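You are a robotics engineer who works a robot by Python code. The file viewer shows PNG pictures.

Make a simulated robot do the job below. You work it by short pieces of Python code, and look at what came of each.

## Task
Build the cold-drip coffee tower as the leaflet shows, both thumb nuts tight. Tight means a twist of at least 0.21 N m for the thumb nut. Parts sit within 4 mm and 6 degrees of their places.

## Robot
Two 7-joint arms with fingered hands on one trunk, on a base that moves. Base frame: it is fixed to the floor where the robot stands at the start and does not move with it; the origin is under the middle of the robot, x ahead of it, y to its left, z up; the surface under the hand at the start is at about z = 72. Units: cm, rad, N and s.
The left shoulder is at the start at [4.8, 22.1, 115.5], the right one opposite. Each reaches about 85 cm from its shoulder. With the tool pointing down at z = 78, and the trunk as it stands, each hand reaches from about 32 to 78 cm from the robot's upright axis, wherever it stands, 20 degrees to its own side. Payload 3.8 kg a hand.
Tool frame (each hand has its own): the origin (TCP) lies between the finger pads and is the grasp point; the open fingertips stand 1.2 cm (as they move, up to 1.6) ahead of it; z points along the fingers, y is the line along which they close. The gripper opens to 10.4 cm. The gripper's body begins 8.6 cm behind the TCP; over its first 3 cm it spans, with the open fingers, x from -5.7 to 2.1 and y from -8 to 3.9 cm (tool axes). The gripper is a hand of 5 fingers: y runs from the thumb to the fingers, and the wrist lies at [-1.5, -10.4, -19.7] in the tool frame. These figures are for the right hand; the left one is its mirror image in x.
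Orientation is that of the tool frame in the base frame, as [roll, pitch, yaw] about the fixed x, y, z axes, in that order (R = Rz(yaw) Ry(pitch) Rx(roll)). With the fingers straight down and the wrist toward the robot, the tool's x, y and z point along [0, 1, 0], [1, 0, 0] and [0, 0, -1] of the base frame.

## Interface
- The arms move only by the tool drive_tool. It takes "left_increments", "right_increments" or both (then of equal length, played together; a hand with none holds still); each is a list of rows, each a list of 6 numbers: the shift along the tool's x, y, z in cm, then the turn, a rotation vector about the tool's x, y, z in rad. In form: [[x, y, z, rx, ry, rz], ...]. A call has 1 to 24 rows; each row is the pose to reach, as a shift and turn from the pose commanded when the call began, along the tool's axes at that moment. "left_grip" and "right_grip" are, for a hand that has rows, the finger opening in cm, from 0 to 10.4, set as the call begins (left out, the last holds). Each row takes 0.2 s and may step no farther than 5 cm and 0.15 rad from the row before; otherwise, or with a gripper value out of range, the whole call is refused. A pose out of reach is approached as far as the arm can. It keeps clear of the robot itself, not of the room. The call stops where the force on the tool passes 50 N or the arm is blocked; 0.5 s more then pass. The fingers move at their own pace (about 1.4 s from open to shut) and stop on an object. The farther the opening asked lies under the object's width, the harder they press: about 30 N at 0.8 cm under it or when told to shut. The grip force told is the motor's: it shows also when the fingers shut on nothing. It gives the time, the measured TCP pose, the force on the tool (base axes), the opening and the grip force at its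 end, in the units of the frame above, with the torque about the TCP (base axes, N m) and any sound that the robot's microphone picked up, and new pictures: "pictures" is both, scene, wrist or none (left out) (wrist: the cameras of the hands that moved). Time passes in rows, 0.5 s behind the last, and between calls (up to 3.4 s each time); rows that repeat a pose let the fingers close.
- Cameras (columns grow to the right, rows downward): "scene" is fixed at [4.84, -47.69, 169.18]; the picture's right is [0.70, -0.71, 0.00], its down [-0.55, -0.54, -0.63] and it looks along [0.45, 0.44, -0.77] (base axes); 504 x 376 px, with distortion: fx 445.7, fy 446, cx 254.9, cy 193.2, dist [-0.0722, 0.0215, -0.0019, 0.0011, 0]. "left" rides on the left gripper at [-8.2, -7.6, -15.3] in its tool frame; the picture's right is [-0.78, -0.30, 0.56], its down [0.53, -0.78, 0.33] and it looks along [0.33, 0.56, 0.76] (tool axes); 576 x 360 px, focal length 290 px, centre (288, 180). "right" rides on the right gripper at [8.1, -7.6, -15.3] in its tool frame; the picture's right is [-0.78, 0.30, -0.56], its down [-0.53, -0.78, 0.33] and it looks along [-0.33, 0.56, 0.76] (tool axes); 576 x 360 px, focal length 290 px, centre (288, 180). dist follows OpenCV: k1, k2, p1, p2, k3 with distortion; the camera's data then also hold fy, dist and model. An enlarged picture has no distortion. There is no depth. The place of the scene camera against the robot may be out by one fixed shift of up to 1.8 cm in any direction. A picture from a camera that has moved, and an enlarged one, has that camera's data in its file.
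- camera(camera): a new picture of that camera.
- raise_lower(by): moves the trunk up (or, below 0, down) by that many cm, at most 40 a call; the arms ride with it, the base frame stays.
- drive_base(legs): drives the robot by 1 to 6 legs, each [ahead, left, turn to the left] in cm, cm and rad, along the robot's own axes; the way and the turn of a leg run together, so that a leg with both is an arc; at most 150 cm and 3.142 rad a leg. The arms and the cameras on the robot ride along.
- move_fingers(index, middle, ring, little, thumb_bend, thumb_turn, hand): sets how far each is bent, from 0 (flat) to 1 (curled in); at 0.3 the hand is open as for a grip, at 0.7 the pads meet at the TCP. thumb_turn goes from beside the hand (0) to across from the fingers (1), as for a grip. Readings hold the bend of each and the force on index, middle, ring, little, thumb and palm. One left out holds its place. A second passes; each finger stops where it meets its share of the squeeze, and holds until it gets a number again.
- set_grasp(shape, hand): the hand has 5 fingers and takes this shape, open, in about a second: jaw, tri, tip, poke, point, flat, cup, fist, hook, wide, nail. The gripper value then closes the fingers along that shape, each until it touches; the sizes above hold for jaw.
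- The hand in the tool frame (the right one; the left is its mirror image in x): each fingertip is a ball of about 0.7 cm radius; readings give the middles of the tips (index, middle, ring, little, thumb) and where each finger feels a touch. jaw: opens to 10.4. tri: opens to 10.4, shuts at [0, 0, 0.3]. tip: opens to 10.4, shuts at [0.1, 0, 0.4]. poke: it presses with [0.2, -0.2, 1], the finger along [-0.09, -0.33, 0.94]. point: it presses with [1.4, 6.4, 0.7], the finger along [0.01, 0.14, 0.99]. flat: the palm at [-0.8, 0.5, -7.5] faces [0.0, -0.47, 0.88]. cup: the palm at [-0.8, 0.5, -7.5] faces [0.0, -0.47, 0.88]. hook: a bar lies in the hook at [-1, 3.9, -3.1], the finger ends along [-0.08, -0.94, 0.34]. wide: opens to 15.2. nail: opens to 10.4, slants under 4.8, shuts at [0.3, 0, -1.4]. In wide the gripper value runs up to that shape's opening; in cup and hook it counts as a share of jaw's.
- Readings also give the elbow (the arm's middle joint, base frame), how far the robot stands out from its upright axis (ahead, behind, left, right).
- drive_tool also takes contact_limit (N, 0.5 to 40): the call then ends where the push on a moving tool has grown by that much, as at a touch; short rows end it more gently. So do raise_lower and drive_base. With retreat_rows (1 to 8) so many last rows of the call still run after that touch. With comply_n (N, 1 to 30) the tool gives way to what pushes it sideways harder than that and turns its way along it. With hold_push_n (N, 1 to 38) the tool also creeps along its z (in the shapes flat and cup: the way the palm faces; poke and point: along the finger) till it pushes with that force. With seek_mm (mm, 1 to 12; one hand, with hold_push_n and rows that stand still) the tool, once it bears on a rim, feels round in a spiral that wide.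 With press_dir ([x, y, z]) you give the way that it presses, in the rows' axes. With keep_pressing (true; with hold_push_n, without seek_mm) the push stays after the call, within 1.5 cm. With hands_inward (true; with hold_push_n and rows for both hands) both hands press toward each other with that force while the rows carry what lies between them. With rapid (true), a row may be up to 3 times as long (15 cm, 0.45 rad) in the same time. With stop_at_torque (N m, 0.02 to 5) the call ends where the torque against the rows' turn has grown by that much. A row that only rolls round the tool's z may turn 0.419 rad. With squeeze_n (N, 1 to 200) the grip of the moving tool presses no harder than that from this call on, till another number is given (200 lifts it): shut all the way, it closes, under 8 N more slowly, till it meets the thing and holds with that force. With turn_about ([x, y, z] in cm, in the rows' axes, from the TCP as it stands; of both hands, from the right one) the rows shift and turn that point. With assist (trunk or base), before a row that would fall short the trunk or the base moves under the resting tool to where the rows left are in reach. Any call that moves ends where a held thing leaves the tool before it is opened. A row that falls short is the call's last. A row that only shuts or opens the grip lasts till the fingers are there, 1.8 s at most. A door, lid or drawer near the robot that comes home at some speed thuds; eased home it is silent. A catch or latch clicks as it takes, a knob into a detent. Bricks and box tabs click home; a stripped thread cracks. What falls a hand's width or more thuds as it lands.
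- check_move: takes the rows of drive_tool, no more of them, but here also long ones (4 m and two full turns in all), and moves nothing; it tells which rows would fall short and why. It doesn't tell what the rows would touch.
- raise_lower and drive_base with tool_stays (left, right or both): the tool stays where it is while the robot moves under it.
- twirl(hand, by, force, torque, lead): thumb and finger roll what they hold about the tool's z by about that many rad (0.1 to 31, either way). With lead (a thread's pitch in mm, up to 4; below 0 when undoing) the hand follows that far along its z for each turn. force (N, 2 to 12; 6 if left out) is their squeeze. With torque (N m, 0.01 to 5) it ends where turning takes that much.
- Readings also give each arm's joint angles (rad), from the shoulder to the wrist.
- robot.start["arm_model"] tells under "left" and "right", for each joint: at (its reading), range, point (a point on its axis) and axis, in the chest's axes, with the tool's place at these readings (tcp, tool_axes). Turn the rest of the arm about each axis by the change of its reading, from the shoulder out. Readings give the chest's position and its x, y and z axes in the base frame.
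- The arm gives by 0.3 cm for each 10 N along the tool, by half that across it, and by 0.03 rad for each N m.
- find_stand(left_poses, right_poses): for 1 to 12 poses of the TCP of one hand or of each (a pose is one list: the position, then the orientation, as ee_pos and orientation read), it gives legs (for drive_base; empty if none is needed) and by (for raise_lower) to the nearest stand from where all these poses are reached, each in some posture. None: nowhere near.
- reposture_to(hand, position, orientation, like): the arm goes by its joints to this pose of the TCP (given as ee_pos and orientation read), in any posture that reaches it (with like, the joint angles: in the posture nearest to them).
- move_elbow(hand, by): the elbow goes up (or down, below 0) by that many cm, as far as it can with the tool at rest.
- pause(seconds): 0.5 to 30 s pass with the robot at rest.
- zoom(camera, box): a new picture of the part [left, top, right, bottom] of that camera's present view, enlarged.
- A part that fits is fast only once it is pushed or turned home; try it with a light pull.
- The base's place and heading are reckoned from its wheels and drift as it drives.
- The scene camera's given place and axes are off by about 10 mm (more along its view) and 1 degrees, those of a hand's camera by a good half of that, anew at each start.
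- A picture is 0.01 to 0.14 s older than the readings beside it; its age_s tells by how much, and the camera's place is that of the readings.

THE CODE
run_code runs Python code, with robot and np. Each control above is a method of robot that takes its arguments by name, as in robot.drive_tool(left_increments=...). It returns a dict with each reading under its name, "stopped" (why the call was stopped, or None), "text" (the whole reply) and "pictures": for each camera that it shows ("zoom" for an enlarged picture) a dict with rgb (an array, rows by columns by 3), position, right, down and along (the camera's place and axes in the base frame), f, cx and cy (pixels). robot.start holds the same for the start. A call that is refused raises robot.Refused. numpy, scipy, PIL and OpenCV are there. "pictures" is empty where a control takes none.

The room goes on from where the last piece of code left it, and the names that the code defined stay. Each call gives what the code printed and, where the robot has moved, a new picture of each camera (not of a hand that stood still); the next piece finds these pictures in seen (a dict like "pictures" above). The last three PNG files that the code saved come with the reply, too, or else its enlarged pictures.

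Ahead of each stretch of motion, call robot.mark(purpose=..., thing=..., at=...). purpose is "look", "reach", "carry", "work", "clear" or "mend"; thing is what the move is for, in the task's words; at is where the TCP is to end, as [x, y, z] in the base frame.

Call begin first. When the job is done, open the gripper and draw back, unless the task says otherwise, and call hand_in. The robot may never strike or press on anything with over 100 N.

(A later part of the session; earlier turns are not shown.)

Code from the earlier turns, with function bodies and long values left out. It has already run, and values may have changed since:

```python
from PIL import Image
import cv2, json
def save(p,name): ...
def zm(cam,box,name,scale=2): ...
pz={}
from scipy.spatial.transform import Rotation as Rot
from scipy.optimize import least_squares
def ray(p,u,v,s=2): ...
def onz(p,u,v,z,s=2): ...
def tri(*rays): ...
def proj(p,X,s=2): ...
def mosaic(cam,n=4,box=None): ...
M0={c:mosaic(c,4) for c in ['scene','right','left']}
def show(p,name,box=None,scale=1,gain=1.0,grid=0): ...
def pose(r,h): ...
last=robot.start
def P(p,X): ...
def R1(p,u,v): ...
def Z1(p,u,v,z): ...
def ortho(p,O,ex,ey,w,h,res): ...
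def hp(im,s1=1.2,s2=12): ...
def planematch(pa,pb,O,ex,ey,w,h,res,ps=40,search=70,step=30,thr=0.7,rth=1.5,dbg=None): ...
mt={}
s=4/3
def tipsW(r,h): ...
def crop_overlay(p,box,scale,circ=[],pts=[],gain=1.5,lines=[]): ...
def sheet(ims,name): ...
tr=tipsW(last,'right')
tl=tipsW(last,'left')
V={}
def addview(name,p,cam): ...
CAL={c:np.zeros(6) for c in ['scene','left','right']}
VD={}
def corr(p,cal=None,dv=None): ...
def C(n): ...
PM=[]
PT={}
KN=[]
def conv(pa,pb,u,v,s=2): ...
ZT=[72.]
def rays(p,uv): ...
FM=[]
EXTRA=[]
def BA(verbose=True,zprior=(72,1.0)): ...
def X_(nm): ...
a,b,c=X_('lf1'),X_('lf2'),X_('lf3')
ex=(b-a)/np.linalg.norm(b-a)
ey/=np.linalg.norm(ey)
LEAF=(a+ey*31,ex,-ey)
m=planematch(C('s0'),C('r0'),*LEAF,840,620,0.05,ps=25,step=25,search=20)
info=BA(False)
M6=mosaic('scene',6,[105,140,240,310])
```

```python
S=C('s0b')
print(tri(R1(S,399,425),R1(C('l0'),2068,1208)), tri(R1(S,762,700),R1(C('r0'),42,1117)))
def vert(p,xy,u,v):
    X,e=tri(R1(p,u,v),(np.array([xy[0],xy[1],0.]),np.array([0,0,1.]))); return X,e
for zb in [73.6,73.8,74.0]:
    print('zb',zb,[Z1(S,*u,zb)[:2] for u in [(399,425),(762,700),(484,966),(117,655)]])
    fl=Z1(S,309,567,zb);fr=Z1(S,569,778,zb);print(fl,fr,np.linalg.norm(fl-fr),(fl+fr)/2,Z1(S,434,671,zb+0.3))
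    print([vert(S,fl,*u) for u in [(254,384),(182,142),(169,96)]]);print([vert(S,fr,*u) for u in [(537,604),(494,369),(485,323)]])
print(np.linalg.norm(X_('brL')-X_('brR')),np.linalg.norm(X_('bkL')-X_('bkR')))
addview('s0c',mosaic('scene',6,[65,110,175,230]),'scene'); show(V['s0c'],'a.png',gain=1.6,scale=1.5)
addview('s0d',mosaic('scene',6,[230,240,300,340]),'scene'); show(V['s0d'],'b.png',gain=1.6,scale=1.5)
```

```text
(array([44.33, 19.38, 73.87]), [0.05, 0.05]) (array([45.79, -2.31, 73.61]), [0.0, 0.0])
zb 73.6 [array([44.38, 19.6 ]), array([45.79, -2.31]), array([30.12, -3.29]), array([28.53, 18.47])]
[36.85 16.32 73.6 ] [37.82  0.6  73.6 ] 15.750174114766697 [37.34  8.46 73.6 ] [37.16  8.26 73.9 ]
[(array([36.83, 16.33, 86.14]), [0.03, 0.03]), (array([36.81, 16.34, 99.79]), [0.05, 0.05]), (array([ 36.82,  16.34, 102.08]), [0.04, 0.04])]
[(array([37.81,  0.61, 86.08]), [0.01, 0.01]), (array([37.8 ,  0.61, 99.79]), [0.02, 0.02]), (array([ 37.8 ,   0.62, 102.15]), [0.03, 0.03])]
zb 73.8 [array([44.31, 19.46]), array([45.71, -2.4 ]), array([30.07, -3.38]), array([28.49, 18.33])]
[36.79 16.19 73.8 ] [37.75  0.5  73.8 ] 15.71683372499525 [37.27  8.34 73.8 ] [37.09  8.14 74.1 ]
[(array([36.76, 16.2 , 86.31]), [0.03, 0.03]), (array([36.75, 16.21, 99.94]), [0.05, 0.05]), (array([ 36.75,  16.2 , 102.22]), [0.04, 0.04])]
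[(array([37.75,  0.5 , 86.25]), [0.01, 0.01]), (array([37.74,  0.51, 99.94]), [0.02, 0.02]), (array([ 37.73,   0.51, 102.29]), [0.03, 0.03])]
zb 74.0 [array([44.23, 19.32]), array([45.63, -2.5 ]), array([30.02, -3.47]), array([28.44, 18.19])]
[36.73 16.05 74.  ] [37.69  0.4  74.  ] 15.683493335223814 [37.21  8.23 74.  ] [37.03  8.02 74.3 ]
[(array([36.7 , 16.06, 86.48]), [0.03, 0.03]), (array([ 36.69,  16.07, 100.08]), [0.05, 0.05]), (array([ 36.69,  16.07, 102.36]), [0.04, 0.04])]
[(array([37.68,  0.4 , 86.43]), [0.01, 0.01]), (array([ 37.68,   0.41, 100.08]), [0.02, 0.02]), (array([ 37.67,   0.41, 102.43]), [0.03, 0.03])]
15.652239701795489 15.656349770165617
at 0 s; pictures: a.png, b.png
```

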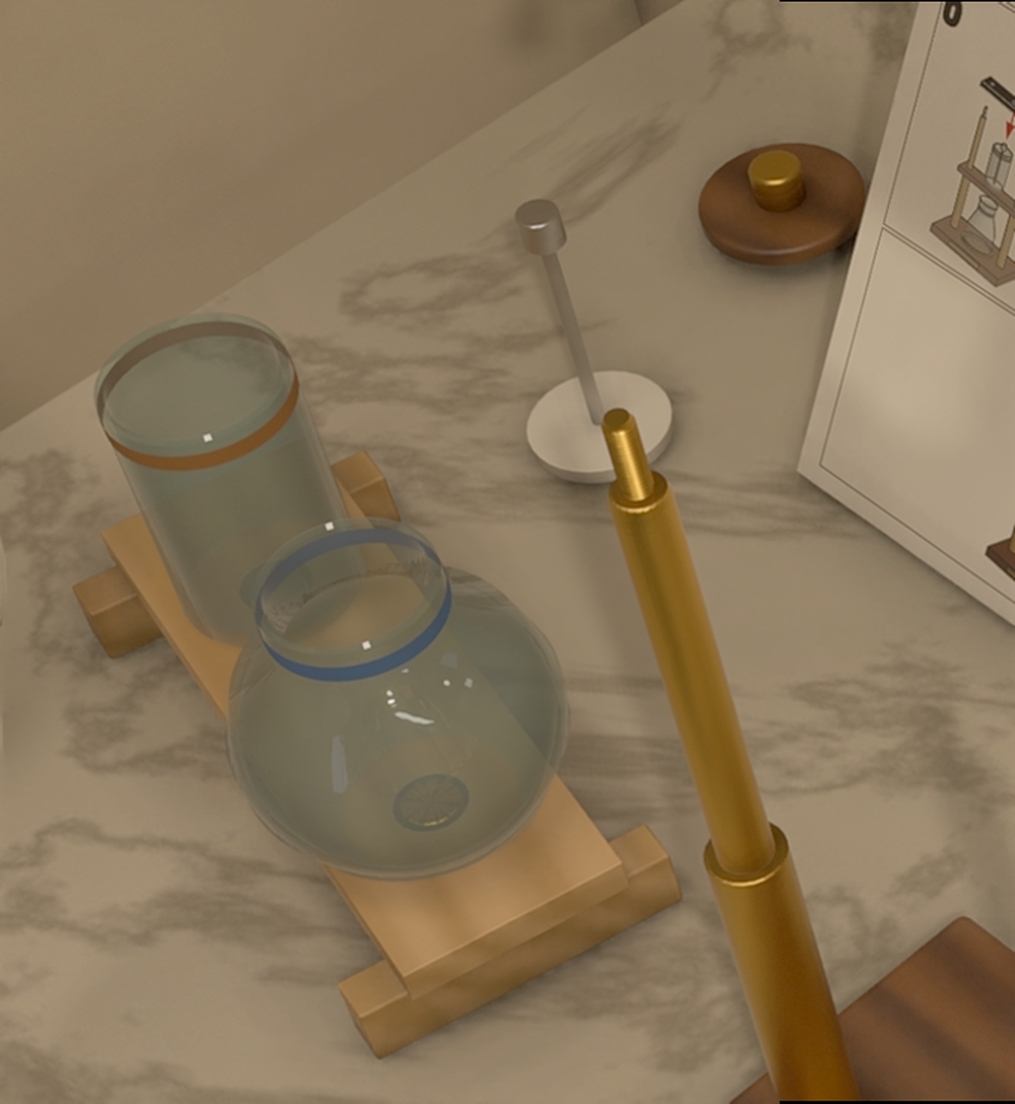

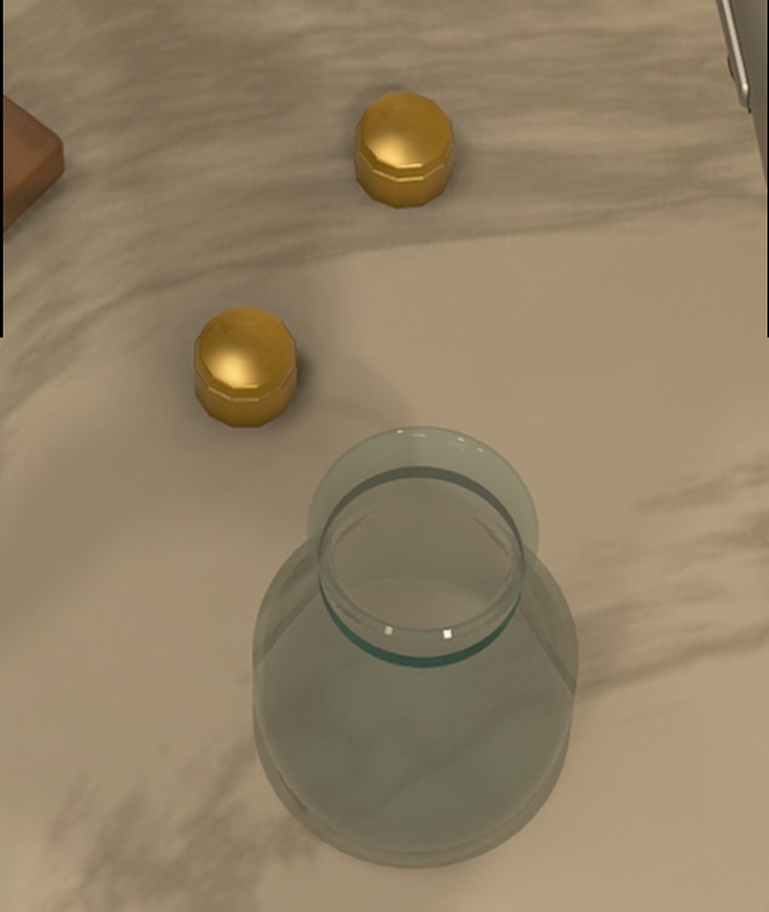

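```python
def circ3(c,r,n=60):
    th=np.linspace(0,2*np.pi,n); return np.array(c,float)+r*np.stack([np.cos(th),np.sin(th),0*th],1)
def fitz(p,pts,z,s=1):
    X=np.array([Z1(p,u/s,v/s,z) for u,v in pts])[:,:2]
    A=np.c_[2*X,np.ones(len(X))];so=np.linalg.lstsq(A,(X**2).sum(1),rcond=None)[0]
    r=np.sqrt(so[2]+so[0]**2+so[1]**2); return so[:2],round(r,2),np.abs(np.linalg.norm(X-so[:2],axis=1)-r).max().round(2)
def bbfit(p,l,t,r,b,z=None,xy=None,s=1):
    # horizontal circle whose picture has this bounding box (None = unknown)
    tg=[l,t,r,b]
    u0=((l+r)/2/s,((t if t is not None else b)+(b if b is not None else t))/2/s)
    def f(x):
        c=[x[0],x[1],z] if z is not None else [xy[0],xy[1],x[0]]
        uv=P(p,circ3(c,x[-1],360))*s
        bb=[uv[:,0].min(),uv[:,1].min(),uv[:,0].max(),uv[:,1].max()]
        return [a-b for a,b in zip(bb,tg) if b is not None]
    x0=[*Z1(p,*u0,z)[:2],2] if z is not None else [vert(p,xy,*u0)[0][2],2]
    so=least_squares(f,x0); return so.x,np.array(so.fun).round(1)
D=C('s0d');Cc=C('s0c')
print('ring in',fitz(S,[(334,676),(446,584),(420,753),(370,608),(350,722),(490,743)],74.0),'out',fitz(S,[(319,676),(446,571),(420,766),(360,599),(340,731),(500,752)],74.0))
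print('car bottom',fitz(D,[(412,868),(300,822),(520,828),(260,752),(568,752)],72.0,1.5))
cxy=fitz(D,[(412,868),(300,822),(520,828),(260,752),(568,752)],72.0,1.5)[0]
print('rim',bbfit(D,308,427,539,638,xy=cxy,s=1.5),'band',bbfit(D,318,467,526,667,xy=cxy,s=1.5))
for z in [81,82,83]: print(z,bbfit(D,308,427,539,638,z=z,s=1.5), P(C('r0'),circ3([*bbfit(D,308,427,539,638,z=z,s=1.5)[0][:2],z],2.75))[:,1].min())
print('nut1',bbfit(D,355,None,455,208,z=72,s=1.5),'nut2',bbfit(D,194,None,298,428,z=72,s=1.5))
print(tri(R1(D,405/1.5,130/1.5),R1(C('r0'),402,1010)),tri(R1(D,245/1.5,348/1.5),R1(C('r0'),286,1258)))
print('filter',bbfit(Cc,526,371,673,472,z=72.5,s=1.5),tri(R1(Cc,538/1.5,213/1.5),R1(C('l0'),1212,1352)))
print('lid',bbfit(Cc,698,143,868,256,z=73.3,s=1.5),bbfit(Cc,748,150,803,184,z=74.8,s=1.5))
print('rack',[Z1(Cc,u/1.5,v/1.5,72) for u,v in [(380,1058),(682,897),(113,658)]])
```

```text
ring in (array([37.38,  8.21]), np.float64(4.25), np.float64(0.15)) out (array([37.44,  8.23]), np.float64(4.88), np.float64(0.13))
car bottom (array([ 40.93, -19.93]), np.float64(3.99), np.float64(0.03))
rim (array([82.04,  2.69]), array([ 1.6, -0.3,  0.9,  0.4])) band (array([80.26,  2.51]), array([-1.5,  2.1,  2.3, -2. ]))
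81 (array([ 41.32, -19.57,   2.72]), array([ 0.3, -0.3, -0.3,  0.3])) 1403.1711669367062
82 (array([ 40.93, -19.89,   2.69]), array([ 0.3, -0.3, -0.3,  0.3])) 1426.0624014801392
83 (array([ 40.54, -20.21,   2.66]), array([ 0.3, -0.3, -0.3,  0.3])) 1450.1952695485002
nut1 (array([52.57, -8.77,  1.39]), array([0., 0., 0.])) nut2 (array([ 44.68, -10.33,   1.39]), array([-0.,  0.,  0.]))
(array([52.57, -8.71, 73.73]), [0.01, 0.01]) (array([ 44.71, -10.29,  73.69]), [0.01, 0.01])
filter (array([49.47, 45.43,  2.4 ]), array([ 0.4, -0.6, -0.4,  0.6])) (array([49.3 , 45.06, 82.13]), [0.01, 0.01])
lid (array([60.01, 49.09,  2.92]), array([ 0.1, -0.2, -0.1,  0.2])) (array([59.99, 49.06,  0.92]), array([ 0.6, -0.9, -0.6,  0.8]))
rack [array([29.67, 28.81, 72.  ]), array([39.46, 27.39, 72.  ]), array([32.6 , 48.18, 72.  ])]
at 0 s; pictures: none, as the robot has not moved
```

```python
S0=C('s0');R0=C('r0');L0=C('l0')
print('wall pt',tri(R1(S0,945*s,320*s),R1(R0,790,405)),tri(R1(S0,532*s,72*s),R1(L0,510,680)))
print('table',[Z1(S0,u*s,v*s,72) for u,v in [(510,303),(1355,812),(205,490),(1145,1140),(90,685),(290,885),(480,1060)]])
o,d=R1(S0,337*s,2*s);o2,d2=R1(S0,430*s,335*s)
for X in [80,81,82,84]: print(X,o+d*(X-o[0])/d[0],o2+d2*(X-o2[0])/d2[0])
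for nm in ['brL','brM','brR','bkL','bkM','bkR']: print(nm,X_(nm))
B=corr(dict(pz['boards'],cam='scene'))
print('holes',bbfit(B,315,123,365,164,z=74.72,s=2),bbfit(B,519,231,584,286,z=74.72,s=2),bbfit(B,747,358,801,403,z=74.72,s=2),bbfit(B,207,301,238,328,z=74.72,s=2),bbfit(B,405,410,472,468,z=74.72,s=2),bbfit(B,652,558,685,586,z=74.72,s=2))
print('br corners',[Z1(B,u/2,v/2,74.72) for u,v in [(323,59),(870,353),(803,482),(244,171)]], vert(B,Z1(B,803/2,482/2,74.72),793/2,496/2))
print('bk corners',[Z1(B,u/2,v/2,74.72) for u,v in [(207,223),(769,541),(696,682),(127,335)]], vert(B,Z1(B,696/2,682/2,74.72),687/2,696/2))
RB=corr(dict(pz['r_boards'],cam='right'))
print('rack',tri(ray(B,384,310),ray(RB,516,319)),tri(ray(B,590,425),ray(RB,679,385)),tri(ray(B,526,629),ray(RB,660,600)))
for nm,u,w in [('low',(537,604),60),('up',(494,369),46),('stud',(485,323),24)]:
    X=vert(S,[37.75,.5],*u)[0]; print(nm,w/2/S['f']*((X-S['position'])@S['along']))
```

```text
wall pt (array([ 54.43, -10.25, 117.52]), [4.03, 4.03]) (array([ 75.93,  52.81, 103.15]), [0.1, 0.1])
table [array([74.61, 62.39, 72.  ]), array([ 81.66, -41.02,  72.  ]), array([34.54, 60.29, 72.  ]), array([ 47.36, -43.78,  72.  ]), array([14.86, 45.83, 72.  ]), array([16.45, 16.16, 72.  ]), array([18.35, -5.89, 72.  ])]
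80 [80.   95.79 93.75] [80.   93.88 46.45]
81 [81.   97.76 92.73] [81.   95.82 44.78]
82 [82.   99.74 91.7 ] [82.   97.77 43.1 ]
84 [ 84.   103.69  89.65] [ 84.   101.67  39.75]
brL [ 72.44 -23.62  74.69]
brM [ 73.54 -31.36  74.72]
brR [ 74.68 -39.12  74.69]
bkL [ 64.1  -24.8   74.76]
bkM [ 65.21 -32.52  74.72]
bkR [ 66.35 -40.3   74.67]
holes (array([ 72.41, -23.64,   0.85]), array([ 0. , -0.1, -0. ,  0.1])) (array([ 73.54, -31.38,   1.07]), array([-0.1,  0.1,  0.1, -0.1])) (array([ 74.63, -39.12,   0.84]), array([ 0.3, -0.4, -0.3,  0.4])) (array([ 64.1 , -24.81,   0.51]), array([-0.1,  0.1,  0.1, -0.1])) (array([ 65.21, -32.53,   1.05]), array([ 0.2, -0.2, -0.2,  0.2])) (array([ 66.31, -40.31,   0.49]), array([ 0.4, -0.4, -0.4,  0.4]))
br corners [array([ 74.92, -21.15,  74.72]), array([ 77.73, -40.84,  74.72]), array([ 72.02, -41.7 ,  74.72]), array([ 69.18, -21.96,  74.72])] (array([ 72.02, -41.69,  73.76]), [0.02, 0.02])
bk corners [array([ 66.61, -22.31,  74.72]), array([ 69.44, -42.  ,  74.72]), array([ 63.71, -42.87,  74.72]), array([ 61.27, -23.04,  74.72])] (array([ 63.71, -42.87,  73.73]), [0.0, 0.0])
rack (array([ 69.09, -28.21,  73.11]), [0.08, 0.08]) (array([ 70.55, -35.48,  72.59]), [0.09, 0.09]) (array([ 63.21, -37.94,  72.02]), [0.07, 0.07])
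low 1.0991525785341223
up 0.7525486111206952
stud 0.3845585538374388
at 0 s; pictures: none, as the robot has not moved
```

```python
from scipy.interpolate import CubicSpline, PchipInterpolator
from scipy.spatial.transform import Slerp
def RD(yaw=0,pitch=0,roll=0):
    # fingers down; yaw (deg) of tool y from base x; pitch>0 swings the fingers forward (about tool x); roll about tool y
    R=Rot.from_euler('z',yaw,degrees=True).as_matrix()@np.array([[0,1,0],[1,0,0],[0,0,-1.]])
    return R@Rot.from_euler('x',-pitch,degrees=True).as_matrix()@Rot.from_euler('y',roll,degrees=True).as_matrix()
def rows_from(p0,R0,poses):
    return [[*map(float,R0.T@(np.array(p)-p0)),*map(float,Rot.from_matrix(R0.T@R).as_rotvec())] for p,R in poses]
def plan(p0,R0,wps,v=3.5,w=0.11,rnd=4.0,n=None,ease=True):
    Ps=[np.array(p0,float)]+[np.array(x[0],float) for x in wps]; Rs=[R0]
    for x in wps: Rs.append(x[1] if x[1] is not None else Rs[-1])
    L=[0]
    for i in range(1,len(Ps)):
        L.append(L[-1]+max(np.linalg.norm(Ps[i]-Ps[i-1]),Rot.from_matrix(Rs[i-1].T@Rs[i]).magnitude()*v/w,1e-4))
    L=np.array(L);N=600;t=np.linspace(0,L[-1],N)
    X=np.stack([np.interp(t,L,np.array(Ps)[:,k]) for k in range(3)],1)
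    Q=Slerp(L,Rot.from_matrix(np.array(Rs)))(t.clip(0,L[-1])).as_quat()
    for i in range(1,N):
        if Q[i]@Q[i-1]<0: Q[i]*=-1
    k=int(min(rnd/(L[-1]/N),N//3))
    if k>1 and len(wps)>1:
        ker=np.hanning(2*k+1);ker/=ker.sum()
        def sm(A):
            A2=np.vstack([2*A[0]-A[k:0:-1],A,2*A[-1]-A[-2:-k-2:-1]])
            return np.stack([np.convolve(A2[:,j],ker,'valid') for j in range(A.shape[1])],1)
        X=sm(X);Q=sm(Q)
    if n is None: n=max(2,int(np.ceil(L[-1]/v))+(2 if ease else 0))
    sp=np.ones(n)
    if ease and n>=4: sp[0]=.4;sp[-1]=.25;sp[1]=.8;sp[-2]=.6
    u=np.cumsum(sp)/sp.sum()*(N-1)
    return [(np.array([np.interp(a,np.arange(N),X[:,j]) for j in range(3)]),Rot.from_quat([np.interp(a,np.arange(N),Q[:,j]) for j in range(4)]).as_matrix()) for a in u]
CMD={h:pose(last,h) for h in ['left','right']}
def rep(r,hs=('left','right')):
    print('t',r['time'],'stopped',r['stopped'])
    for h in hs:
        p,R=pose(r,h)
        print(' ',h,p,'yaw %.2f'%np.degrees(np.arctan2(R[1,1],R[0,1])),'z',np.round(R[:,2]*100,1),'F',r[h+'_wrist_force'],'M',r[h+'_moment'],'open',r[h+'_opening'],r[h+'_gripper_force'],'ff',r[h+'_finger forces'],'elb',r[h+'_elbow'])
    for l in r['text'].split('\n'):
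        k=l.split(':')[0]
        if not (k.startswith('left_') or k.startswith('right_') or k in ('time','trunk travel left (down, up)','robot x, y, heading','stands out','chest position','chest axes')) and not l.startswith('at '): print('  |',l)
def upd(r,hs):
    global last; last=r
    for h in hs: CMD[h]=pose(r,h)
    rep(r,hs); return r
def drive(seq,grip=None,**kw):
    # seq: {hand:[poses]}
    global last
    n=max(len(x) for x in seq.values()); i=0
    nch=int(np.ceil(n/24)); ch=int(np.ceil(n/nch))
    while i<n:
        a={}
        for h,ps in seq.items():
            ps=ps+[ps[-1]]*(n-len(ps)); a[h+'_increments']=rows_from(*CMD[h],ps[i:i+ch])
            if grip and h in grip and i==0: a[h+'_grip']=grip[h]
        r=robot.drive_tool(**a,**kw); last=r
        for h,ps in seq.items():
            ps=ps+[ps[-1]]*(n-len(ps))
            tgt=ps[i:i+ch][-1]; m=pose(r,h)
            off=np.linalg.norm(m[0]-tgt[0])
            CMD[h]=m if (r['stopped'] or off>0.6 or 'hold_push_n' in kw or 'comply_n' in kw) else tgt
        if r['stopped']: break
        i+=ch
    rep(r,list(seq)); return r
def go(h,wps,grip=None,v=3.5,w=0.11,rnd=4.0,n=None,hold=0,ease=True,**kw):
    ps=plan(*CMD[h],wps,v=v,w=w,rnd=rnd,n=n,ease=ease); ps+= [ps[-1]]*hold
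    return drive({h:ps},None if grip is None else {h:grip},**kw)
def chk(h,wps):
    ps=[];R=CMD[h][1]
    for p,r in wps:
        R=R if r is None else r; ps.append((np.array(p,float),R))
    r=robot.check_move(**{h+'_increments':rows_from(*CMD[h],ps)}); print(r['text']); return r
CAR=np.array([40.93,-19.9]); TC=np.array([37.27,8.34])
r=chk('right',[([41,-19.7,92],RD(10)),([41,-19.7,81.2],None),([41,-17,105],None),([39,-7,114],None),([37.3,8.3,114],None),([37.3,8.3,100],None),([37.3,8.3,83],None)])
print(r.keys())
r=chk('right',[([73.5,-31,85],RD(8)),([73.5,-31,74.5],None)])
r=chk('right',[([65,-32,85],RD(8)),([65,-32,74.5],None)])
```

```text
every row is in reach
right fingertips at the last pose, as now bent (base frame): [[42.9, 9.9, 82.7], [43.3, 8.2, 82.6], [43.6, 6.6, 83.0], [43.7, 5.0, 84.9], [31.5, 7.3, 82.8]]
dict_keys(['stopped', 'text', 'every row is in reach', 'right fingertips at the last pose, as now bent (base frame)', 'pictures'])
right hand would fall short: row 1, 2 (row 1: joint 7 at its end (1 is at the shoulder); short by 2.1 cm and 0.017 rad; the last pose is in reach with the trunk moved by -10.0 cm; with assist the robot looks for a place from which the rows are in reach)
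right fingertips at the last pose, as now bent (base frame): [[79.1, -29.6, 74.2], [79.5, -31.3, 74.1], [79.7, -33.0, 74.5], [79.7, -34.5, 76.4], [67.6, -31.9, 74.3]]
every row is in reach
right fingertips at the last pose, as now bent (base frame): [[70.6, -30.6, 74.2], [71.0, -32.3, 74.1], [71.2, -34.0, 74.5], [71.2, -35.5, 76.4], [59.1, -32.9, 74.3]]
at 0 s; pictures: scene
```

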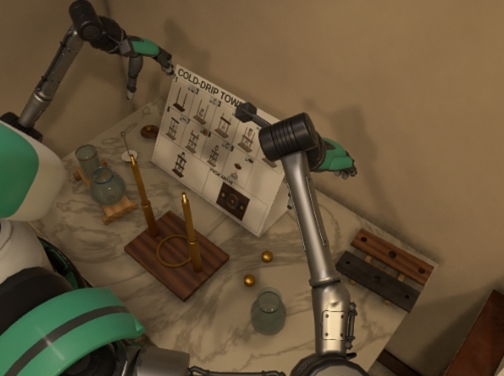

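```python
AM=robot.start['arm_model']
def chest(r): return np.array(r['chest position'],float),np.array(r['chest axes'],float).T
def fk(h,q,ch=None):
    m=AM[h];Rr=np.eye(3);t=np.zeros(3);pts=[];axs=[]
    for i in range(7):
        a=np.array(m['axis'][i]);a/=np.linalg.norm(a);p=np.array(m['point'][i])
        pts.append(Rr@p+t);axs.append(Rr@a)
        Ri=Rot.from_rotvec(a*(q[i]-m['at'][i])).as_matrix()
        t=Rr@(p-Ri@p)+t;Rr=Rr@Ri
    c,Rc=chest(last) if ch is None else ch
    return c+Rc@(Rr@np.array(m['tcp'])+t),Rc@Rr@np.array(m['tool_axes']).T,c+np.array(pts)@Rc.T
print(fk('right',last['right_joint angles'])[0],fk('right',last['right_joint angles'])[2][3],fk('left',last['left_joint angles'])[0])
def ik(h,p,R,q0,ch=None,wq=0.02):
    rg=np.array(AM[h]['range']);q0=np.clip(q0,rg[:,0]+1e-3,rg[:,1]-1e-3)
    def f(q):
        a,b,_=fk(h,q,ch);return np.r_[a-p,30*Rot.from_matrix(b.T@R).as_rotvec(),wq*(q-q0)]
    so=least_squares(f,q0,bounds=(rg[:,0],rg[:,1]));return so.x,np.linalg.norm(so.fun[:6])
def follow(h,wps,q=None,ch=None,start=None):
    q=np.array(last[h+'_joint angles']) if q is None else q
    p0,R0=CMD[h] if start is None else start
    for p,R in wps:
        R=R0 if R is None else R
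        for a,b in plan(p0,R0,[(p,R)],v=6,w=.2,ease=False): q,e=ik(h,a,b,q,ch)
        print(np.array(p),'q',q,'err %.2f'%e,'elbow',fk(h,q,ch)[2][3]);p0,R0=np.array(p,float),R
    return q
W=[([41,-19.7,81.2],RD(10)),([37.3,8.3,114],None),([37.3,8.3,83],None),([37.3,8.3,106],None),([65,-32,74.5],RD(8)),([73.5,-31,74.5],None),([37.3,8.3,104],RD(3.5)),([37.75,.5,104],RD(3.5))]
follow('right',W)
q=np.array(last['right_joint angles']);q[4]+=np.pi;q[5]*=-1;q[6]+=np.pi
follow('right',W,q)
follow('left',[([37,44,82],RD(0)),([37.3,8.3,106],RD(0)),([37.3,8.3,95],RD(0)),([49.3,45,82],RD(0)),([37.3,8.3,111],RD(0)),([60,49,75],RD(0))]);
```

```text
[ 53.07 -18.39 107.23] [ 24.73 -43.54 112.75] [ 52.45  29.5  105.07]
[ 41.  -19.7  81.2] q [ 0.9   1.29 -1.26  2.33 -2.63  1.02 -2.04] err 0.00 elbow [ 12.9  -49.47 108.43]
[ 37.3   8.3 114. ] q [ 1.77  0.14 -1.07  1.96 -2.01  2.01 -1.74] err 0.00 elbow [ 33.93 -23.68 118.98]
[37.3  8.3 83. ] q [ 1.34  0.29 -1.69  2.04 -2.63  1.57 -1.52] err 0.00 elbow [ 31.67 -27.56 104.95]
[ 37.3   8.3 106. ] q [ 1.64  0.2  -1.21  2.08 -2.14  1.91 -1.67] err 0.00 elbow [ 33.99 -25.32 114.8 ]
[ 65.  -32.   74.5] q [ 1.18  0.81 -1.36  1.11 -1.98  0.62 -2.88] err 0.00 elbow [ 24.41 -41.32 105.  ]
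[ 73.5 -31.   74.5] q [ 1.42  0.5  -1.79  0.66 -1.57  0.48 -3.  ] err 2.78 elbow [ 30.52 -33.74 107.34]
[ 37.3   8.3 104. ] q [ 2.    0.24 -1.53  2.07 -1.9   1.66 -1.39] err 0.00 elbow [ 32.59 -26.28 124.08]
[ 37.75   0.5  104.  ] q [ 1.99  0.53 -1.52  2.27 -1.9   1.63 -1.47] err 0.00 elbow [ 30.35 -34.43 123.2 ]
[ 41.  -19.7  81.2] q [ 0.9   1.29 -1.26  2.33  0.51 -1.02  1.1 ] err 0.00 elbow [ 12.91 -49.47 108.43]
[ 37.3   8.3 114. ] q [ 1.77  0.14 -1.07  1.95  1.13 -2.01  1.4 ] err 0.00 elbow [ 33.93 -23.66 118.99]
[37.3  8.3 83. ] q [ 1.34  0.28 -1.69  2.04  0.52 -1.57  1.62] err 0.00 elbow [ 31.67 -27.54 104.95]
[ 37.3   8.3 106. ] q [ 1.64  0.2  -1.21  2.08  1.   -1.91  1.47] err 0.00 elbow [ 33.99 -25.31 114.81]
[ 65.  -32.   74.5] q [ 1.18  0.81 -1.36  1.11  1.16 -0.63  0.26] err 0.00 elbow [ 24.42 -41.31 105.  ]
[ 73.5 -31.   74.5] q [ 1.29  0.27 -0.94  0.19  1.25 -0.64 -0.41] err 1.00 elbow [ 31.9  -27.58 105.57]
[ 37.3   8.3 104. ] q [ 1.56  0.15 -1.22  2.07  0.9  -2.01  1.56] err 0.00 elbow [ 33.94 -23.92 112.32]
[ 37.75   0.5  104.  ] q [ 1.5   0.42 -1.14  2.27  0.95 -1.99  1.48] err 0.00 elbow [ 32.24 -31.71 111.23]
[37 44 82] q [-0.29  0.46  0.65  2.15  0.8  -1.33 -0.22] err 0.00 elbow [-3.37 36.51 91.32]
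[ 37.3   8.3 106. ] q [-1.09  2.27  1.65  2.43  1.33 -1.62  1.55] err 0.00 elbow [ 24.53  42.53 122.84]
[37.3  8.3 95. ] q [-1.15  2.29  1.29  2.51  0.98 -1.45  1.73] err 0.00 elbow [ 25.55  42.15 120.75]
[49.3 45.  82. ] q [-1.15  1.62  0.88  1.76  1.22 -0.56  0.45] err 0.00 elbow [  8.97  51.1  114.76]
[ 37.3   8.3 111. ] q [-0.69  2.29  1.44  2.35  1.58 -1.48  1.49] err 0.00 elbow [ 20.81  42.16 129.71]
[60 49 75] q [-1.15  2.29  0.29  1.18  2.86 -0.13 -0.61] err 2.18 elbow [ 24.73  43.41 118.42]
at 0 s; pictures: none, as the robot has not moved
```

```python
robot.mark(purpose='reach',thing='carafe',at=[40.9,-19.75,81.2])
r=robot.set_grasp(shape='tri',hand='right'); last=r
Rg=RD(10); pg=np.r_[CAR,81.2]+0.15*Rg[:,0]
r=go('right',[(pg+[0.5,0,9],Rg),(pg,Rg)],grip=8.0)
print(r['right_fingertips'],r['right_joint angles'],r['chest position'])
def snap(name,cam,n=2,box=None):
    if n==1:
        p=dict(robot.camera(camera=cam)['pictures'][cam])
    else: p=mosaic(cam,n,box)
    p=addview(name,p,cam)
    if cam!='scene': p['tool']=pose(last,cam); p['tips']=tipsW(last,cam)
    return C(name)
p=snap('r1','right',2)
Image.fromarray(crop_overlay(p,[0,0,1150,718],1,[(x,.7) for x in p['tips']],lines=[circ3([*CAR,82],2.69),circ3([*CAR,80.26],2.5),circ3([*CAR,72],4.0)])).save('a.png')
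```

```text
t 3.6 stopped None
  right [ 40.99 -19.71  81.02] yaw 10.04 z [   0.     0.2 -100. ] F [0.5, 0.0, -0.8] M [0.02, -0.01, -0.03] open 7.84 0.1 ff [0.0, 0.0, 0.1, 0.0, 0.1, 0.0] elb [12.97, -49.31, 108.05]
  | right joints allow a turn about the tool's z of: [5.411, -0.524]
[[0.93, 4.74, 0.4], [-0.84, 4.71, 0.4], [-2.44, -0.74, -5.53], [-3.62, -0.81, -6.23], [0.06, -4.76, 0.37]] [0.855, 1.295, -1.218, 2.335, -2.625, 1.012, -2.056] [0.88, -0.05, 116.03]
at 4 s; pictures: scene, right, a.png
```

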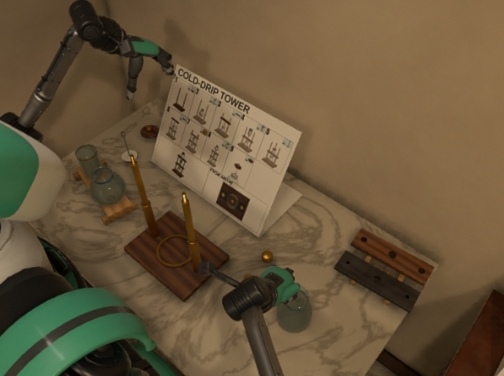

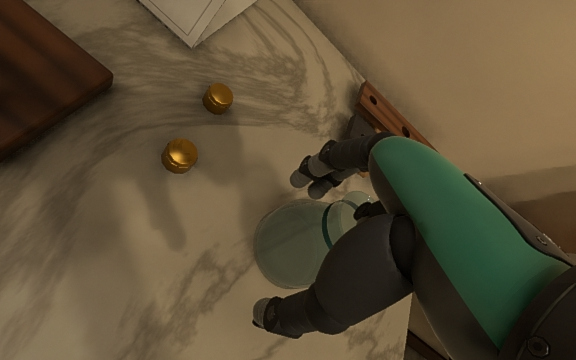

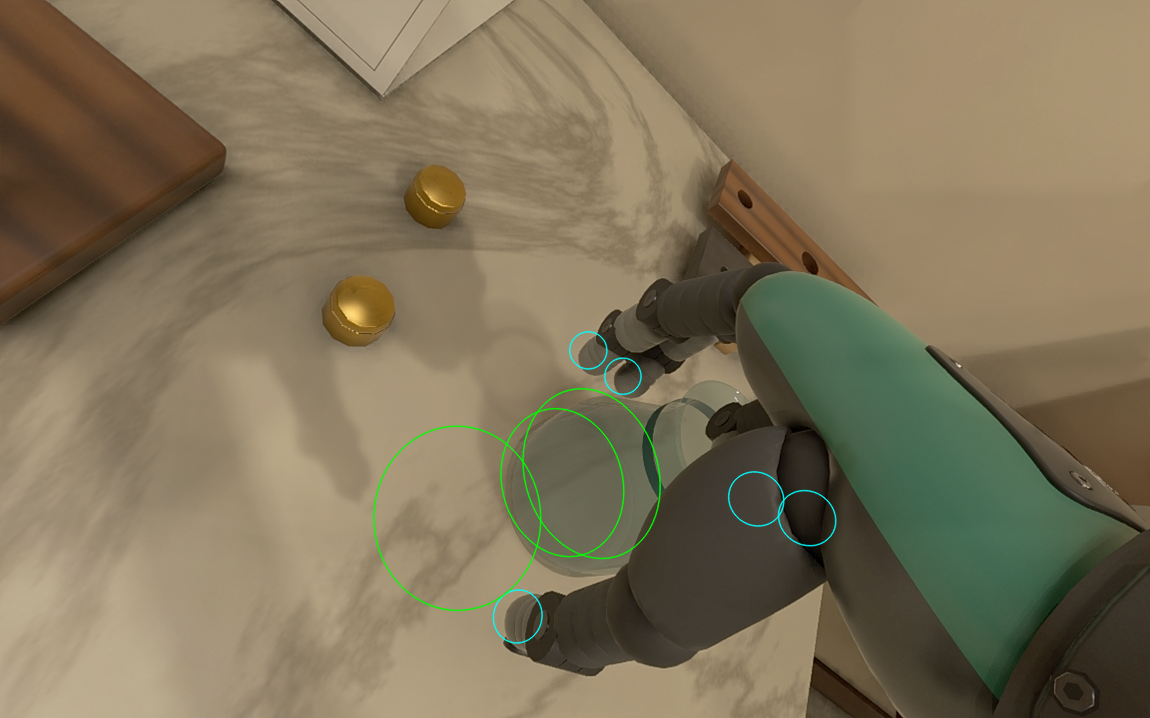

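```python
print(r['text'])
p=snap('s1','scene',4,[220,240,346,334])
Image.fromarray(crop_overlay(p,[0,0,504,376],2.2,[(x,.7) for x in V['r1']['tips']],lines=[circ3([*CAR,82],2.69),circ3([*CAR,80.26],2.5),circ3([*CAR,72],4.0)])).save('a.png')
print(p['rgb'].shape,V['s1']['position'])
```

```text
time: 3.6
left_ee_pos: [52.48, 29.55, 105.03]
left_orientation: [3.141, 0.0, 1.57]
left_wrist_force: [-0.7, -0.1, 0.1]
left_moment: [-0.02, 0.03, 0.0]
left_opening: 10.38
left_gripper_force: 0.0
left_shape: jaw
left_bend: [0.3, 0.3, 0.3, 0.3, 0.3, 0.97]
left_finger forces: [0.1, 0.0, 0.0, 0.0, 0.1, 0.1]
left_fingertips: [[-0.61, 5.78, 0.35], [1.15, 5.91, 0.42], [2.87, 5.97, -0.03], [4.31, 5.74, -1.91], [-0.02, -5.8, 0.25]]
left_joint angles: [0.86, 0.721, -0.147, 1.967, 0.759, -1.848, 0.379]
left_elbow: [21.51, 40.93, 100.71]
right_ee_pos: [40.99, -19.71, 81.02]
right_orientation: [3.141, -0.002, 1.746]
right_wrist_force: [0.5, 0.0, -0.8]
right_moment: [0.02, -0.01, -0.03]
right_opening: 7.84
right_gripper_force: 0.1
right_shape: tri
right_bend: [0.39, 0.39, 0.95, 0.96, 0.41, 0.99]
right_finger forces: [0.0, 0.0, 0.1, 0.0, 0.1, 0.0]
right_fingertips: [[0.93, 4.74, 0.4], [-0.84, 4.71, 0.4], [-2.44, -0.74, -5.53], [-3.62, -0.81, -6.23], [0.06, -4.76, 0.37]]
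right_joint angles: [0.855, 1.295, -1.218, 2.335, -2.625, 1.012, -2.056]
right_elbow: [12.97, -49.31, 108.05]
right joints allow a turn about the tool's z of: [5.411, -0.524]
trunk travel left (down, up): [-23.2, 22.4]
robot x, y, heading: [0.0, -0.12, 0.002]
stands out: [60.1, 31.6, 48.7, 56.3]
chest position: [0.88, -0.05, 116.03]
chest axes: [[0.9912, 0.0, -0.1326], [0.0, 1.0, 0.0], [0.1326, 0.0, 0.9912]]
(381, 511, 3) [  4.84 -47.69 169.18]
at 4 s; pictures: a.png
```

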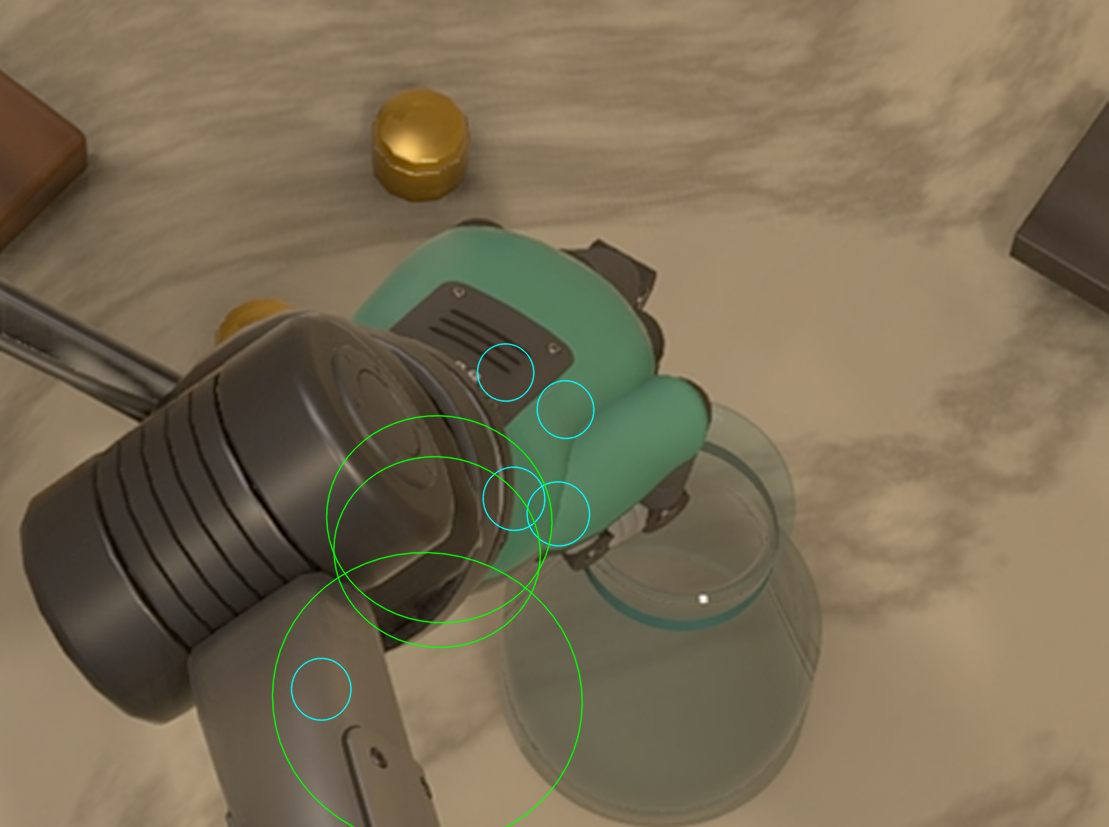

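```python
def tmatch(a,b,x0,x1,y0,y1,res=0.05,ps=28,step=22,thr=0.7,search=15,dbg=None):
    m=planematch(C(a),C(b),[x1,y1,ZT[0]],[0,-1,0],[-1,0,0],int((y1-y0)/res),int((x1-x0)/res),res,ps=ps,step=step,thr=thr,search=search,dbg=dbg)
    print(a,b,None if m is None else len(m[0]))
    if m is not None: PM.append((a,b,*m))
tmatch('r0','r1',30,80,-30,8);tmatch('s0','r1',25,80,-30,8)
def BAq():
    info=BA(False);print([(k[1]+k[2],float(v)) for k,v in info.items() if isinstance(k,tuple)]);return info
BAq()
p=C('s1')
c=fitz(p,[(662,826),(560,790),(780,770),(510,720),(812,700)],72,2.2);print(c)
print(fitz(p,[(710,404),(770,440),(795,510),(760,585),(680,615),(620,598)],82,2.2))
p1=C('r1')
CAR2=c[0]
Image.fromarray(crop_overlay(p1,[400,300,850,650],2.5,lines=[circ3([*CAR2,82],2.69),circ3([*CAR2,80.26],2.5),circ3([*CAR2,72],4.0)])).save('a.png')
```

```text
r0 r1 245
s0 r1 148
scene [ 1.89 -0.98  2.13] [0.53 0.29 0.04] sd [0.17 0.13 0.12] [0.07 0.09 0.06]
left [-0.62 -0.09 -1.51] [0.2  0.09 0.05] sd [0.09 0.07 0.12] [0.14 0.16 0.09]
right [-0.3  -0.3  -0.48] [ 0.55  0.47 -0.68] sd [0.06 0.05 0.08] [0.09 0.08 0.07]
table 72.06 0.11
[('s0r0', 0.028), ('s0l0', 0.018), ('r0r1', 0.018), ('s0r1', 0.018), ('s0l0', 0.008), ('r0l0', 0.004), ('s0r0', 0.015)]
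(array([ 45.41, -23.75]), np.float64(4.03), np.float64(0.05))
(array([ 45.12, -23.72]), np.float64(2.85), np.float64(0.05))
at 4 s; pictures: a.png
```

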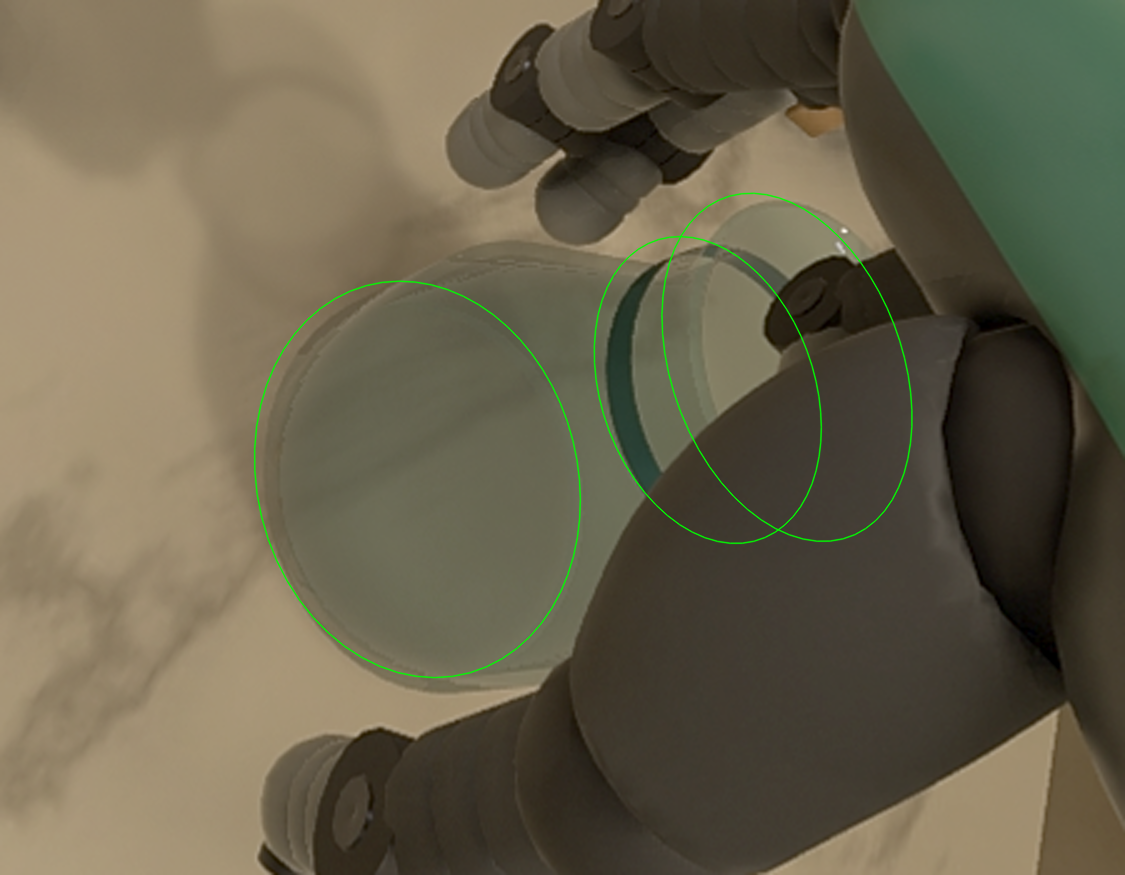

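```python
def fitc(obs,x0):
    def f(x):
        e=[]
        for p,pts in obs:
            uv=P(p,circ3(x[:3],x[3],720)); dist=np.linalg.norm(np.array(x[:3])-p['position'])
            from matplotlib.path import Path
            for u in pts:
                d=np.linalg.norm(uv-np.array(u),axis=1);i=min(d.argmin(),718)
                t=uv[i+1]-uv[i];t/=np.linalg.norm(t);w=np.array(u)-uv[i]
                e.append((t[0]*w[1]-t[1]*w[0])*dist/p['f'])
        return e
    so=least_squares(f,x0,diff_step=1e-4);return so.x,np.abs(so.fun).max().round(3)
def fitc(obs,x0,fix={}):
    idx=[i for i in range(4) if i not in fix]
    def full(y):
        x=np.array(x0,float);x[idx]=y
        for k,v in fix.items(): x[k]=v
        return x
    def f(y):
        x=full(y);e=[]
        for p,pts in obs:
            d=rays(p,pts);X=p['position']+d*((x[2]-p['position'][2])/d[:,2])[:,None]
            w=X-x[:3];n=w/np.linalg.norm(w,axis=1)[:,None];t=np.cross([0,0,1],n)
            m=np.cross(t,d);m/=np.linalg.norm(m,axis=1)[:,None]
            e+=list((np.linalg.norm(w,axis=1)-x[3])*np.abs((m*n).sum(1)))
        return e
    so=least_squares(f,np.array(x0,float)[idx]);return full(so.x),np.abs(so.fun).max().round(3)
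def cr(pts,o,sc): return np.array(pts)/sc+np.array(o)
p=C('s1');p1=C('r1')
print('band low',fitc([(p,cr([(682,632),(620,612),(750,607),(590,575)],(0,0),2.2)),(p1,cr([(607,370),(622,300),(618,440),(645,493)],(400,300),2.5))],[45.4,-23.7,80,2.5]))
print('rim',fitc([(p,cr([(712,404),(770,440),(795,505),(775,562),(680,612),(620,592)],(0,0),2.2)),(p1,cr([(778,200),(740,209),(830,217),(868,252)],(400,300),2.5))],[45.4,-23.7,82,2.7]))
print('bottom',fitc([(p,cr([(662,826),(560,790),(780,770),(510,720),(812,700)],(0,0),2.2)),(p1,cr([(265,480),(290,350),(300,610),(390,680)],(400,300),2.5))],[45.4,-23.7,72,4]))
snap('r1b','right',6,[290,170,386,230]);snap('s1b','scene',6,[255,275,339,338])
sheet([crop_overlay(C('r1b'),[0,0,576,360],1.2,gain=1.8),crop_overlay(C('s1b'),[0,0,504,376],1.2,gain=1.8)],'a.png')
```

```text
band low (array([ 45.15, -23.93,  80.4 ,   2.41]), np.float64(0.026))
rim (array([ 44.93, -23.85,  82.59,   2.79]), np.float64(0.061))
bottom (array([ 45.25, -23.83,  72.37,   4.04]), np.float64(0.104))
at 4 s; pictures: a.png
```

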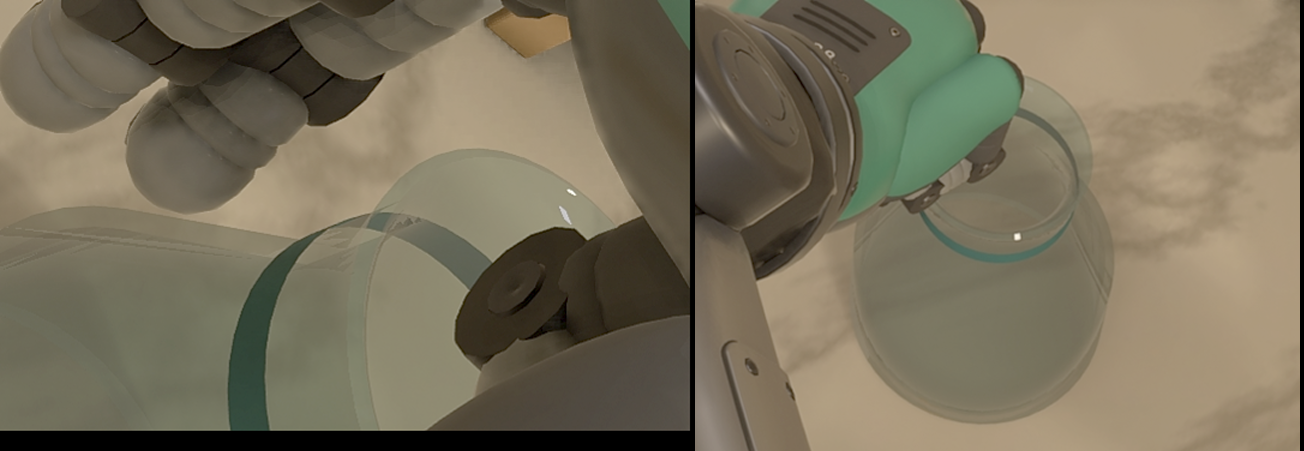

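```python
CAR=np.array([45.2,-23.87])
pg=np.r_[CAR,81.5]+0.45*Rg[:,0]
robot.mark(purpose='mend',thing='carafe',at=[float(x) for x in pg])
p0=CMD['right'][0]
r=go('right',[(p0+[0,0,3],Rg),(pg+[-1.5,1.5,5],Rg)],rnd=2,v=2.5)
last=robot.set_grasp(shape='jaw',hand='right')
p=snap('s2','scene',6,[255,275,339,338])
r=go('right',[(pg+[0,0,3],Rg),(pg,Rg)],grip=8.5,rnd=2,v=1.5)
print(r['right_fingertips'])
p=snap('r2','right',3,[200,130,400,340])
Image.fromarray(crop_overlay(p,[0,0,p['rgb'].shape[1],p['rgb'].shape[0]],1.2,[(x,.7) for x in p['tips']],lines=[circ3([*CAR,82.4],2.75),circ3([*CAR,80.4],2.42),circ3([*CAR,72.3],4.04)])).save('a.png')
```

```text
t 5.0 stopped None
  right [ 43.58 -22.1   86.49] yaw 10.15 z [  -0.2    0.4 -100. ] F [0.7, 0.3, -0.5] M [-0.02, 0.0, 0.0] open 7.84 0.1 ff [0.0, 0.0, 0.0, 0.0, 0.0, 0.1] elb [12.06, -50.21, 110.34]
  | right joints allow a turn about the tool's z of: [5.585, -0.349]
t 7.6 stopped None
  right [ 45.15 -23.51  81.37] yaw 10.15 z [  -0.     0.4 -100. ] F [0.8, -0.5, -1.3] M [0.0, -0.04, -0.01] open 8.86 4.2 ff [0.0, 0.0, 0.1, 0.1, 0.0, 0.0] elb [12.63, -49.54, 108.77]
  | right joints allow a turn about the tool's z of: [5.585, -0.349]
[[0.56, 4.74, 0.55], [-1.08, 5.02, 0.44], [-2.74, 5.02, 0.0], [-4.28, 5.09, -1.64], [0.04, -5.03, 0.3]]
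at 8 s; pictures: scene, right, a.png
```

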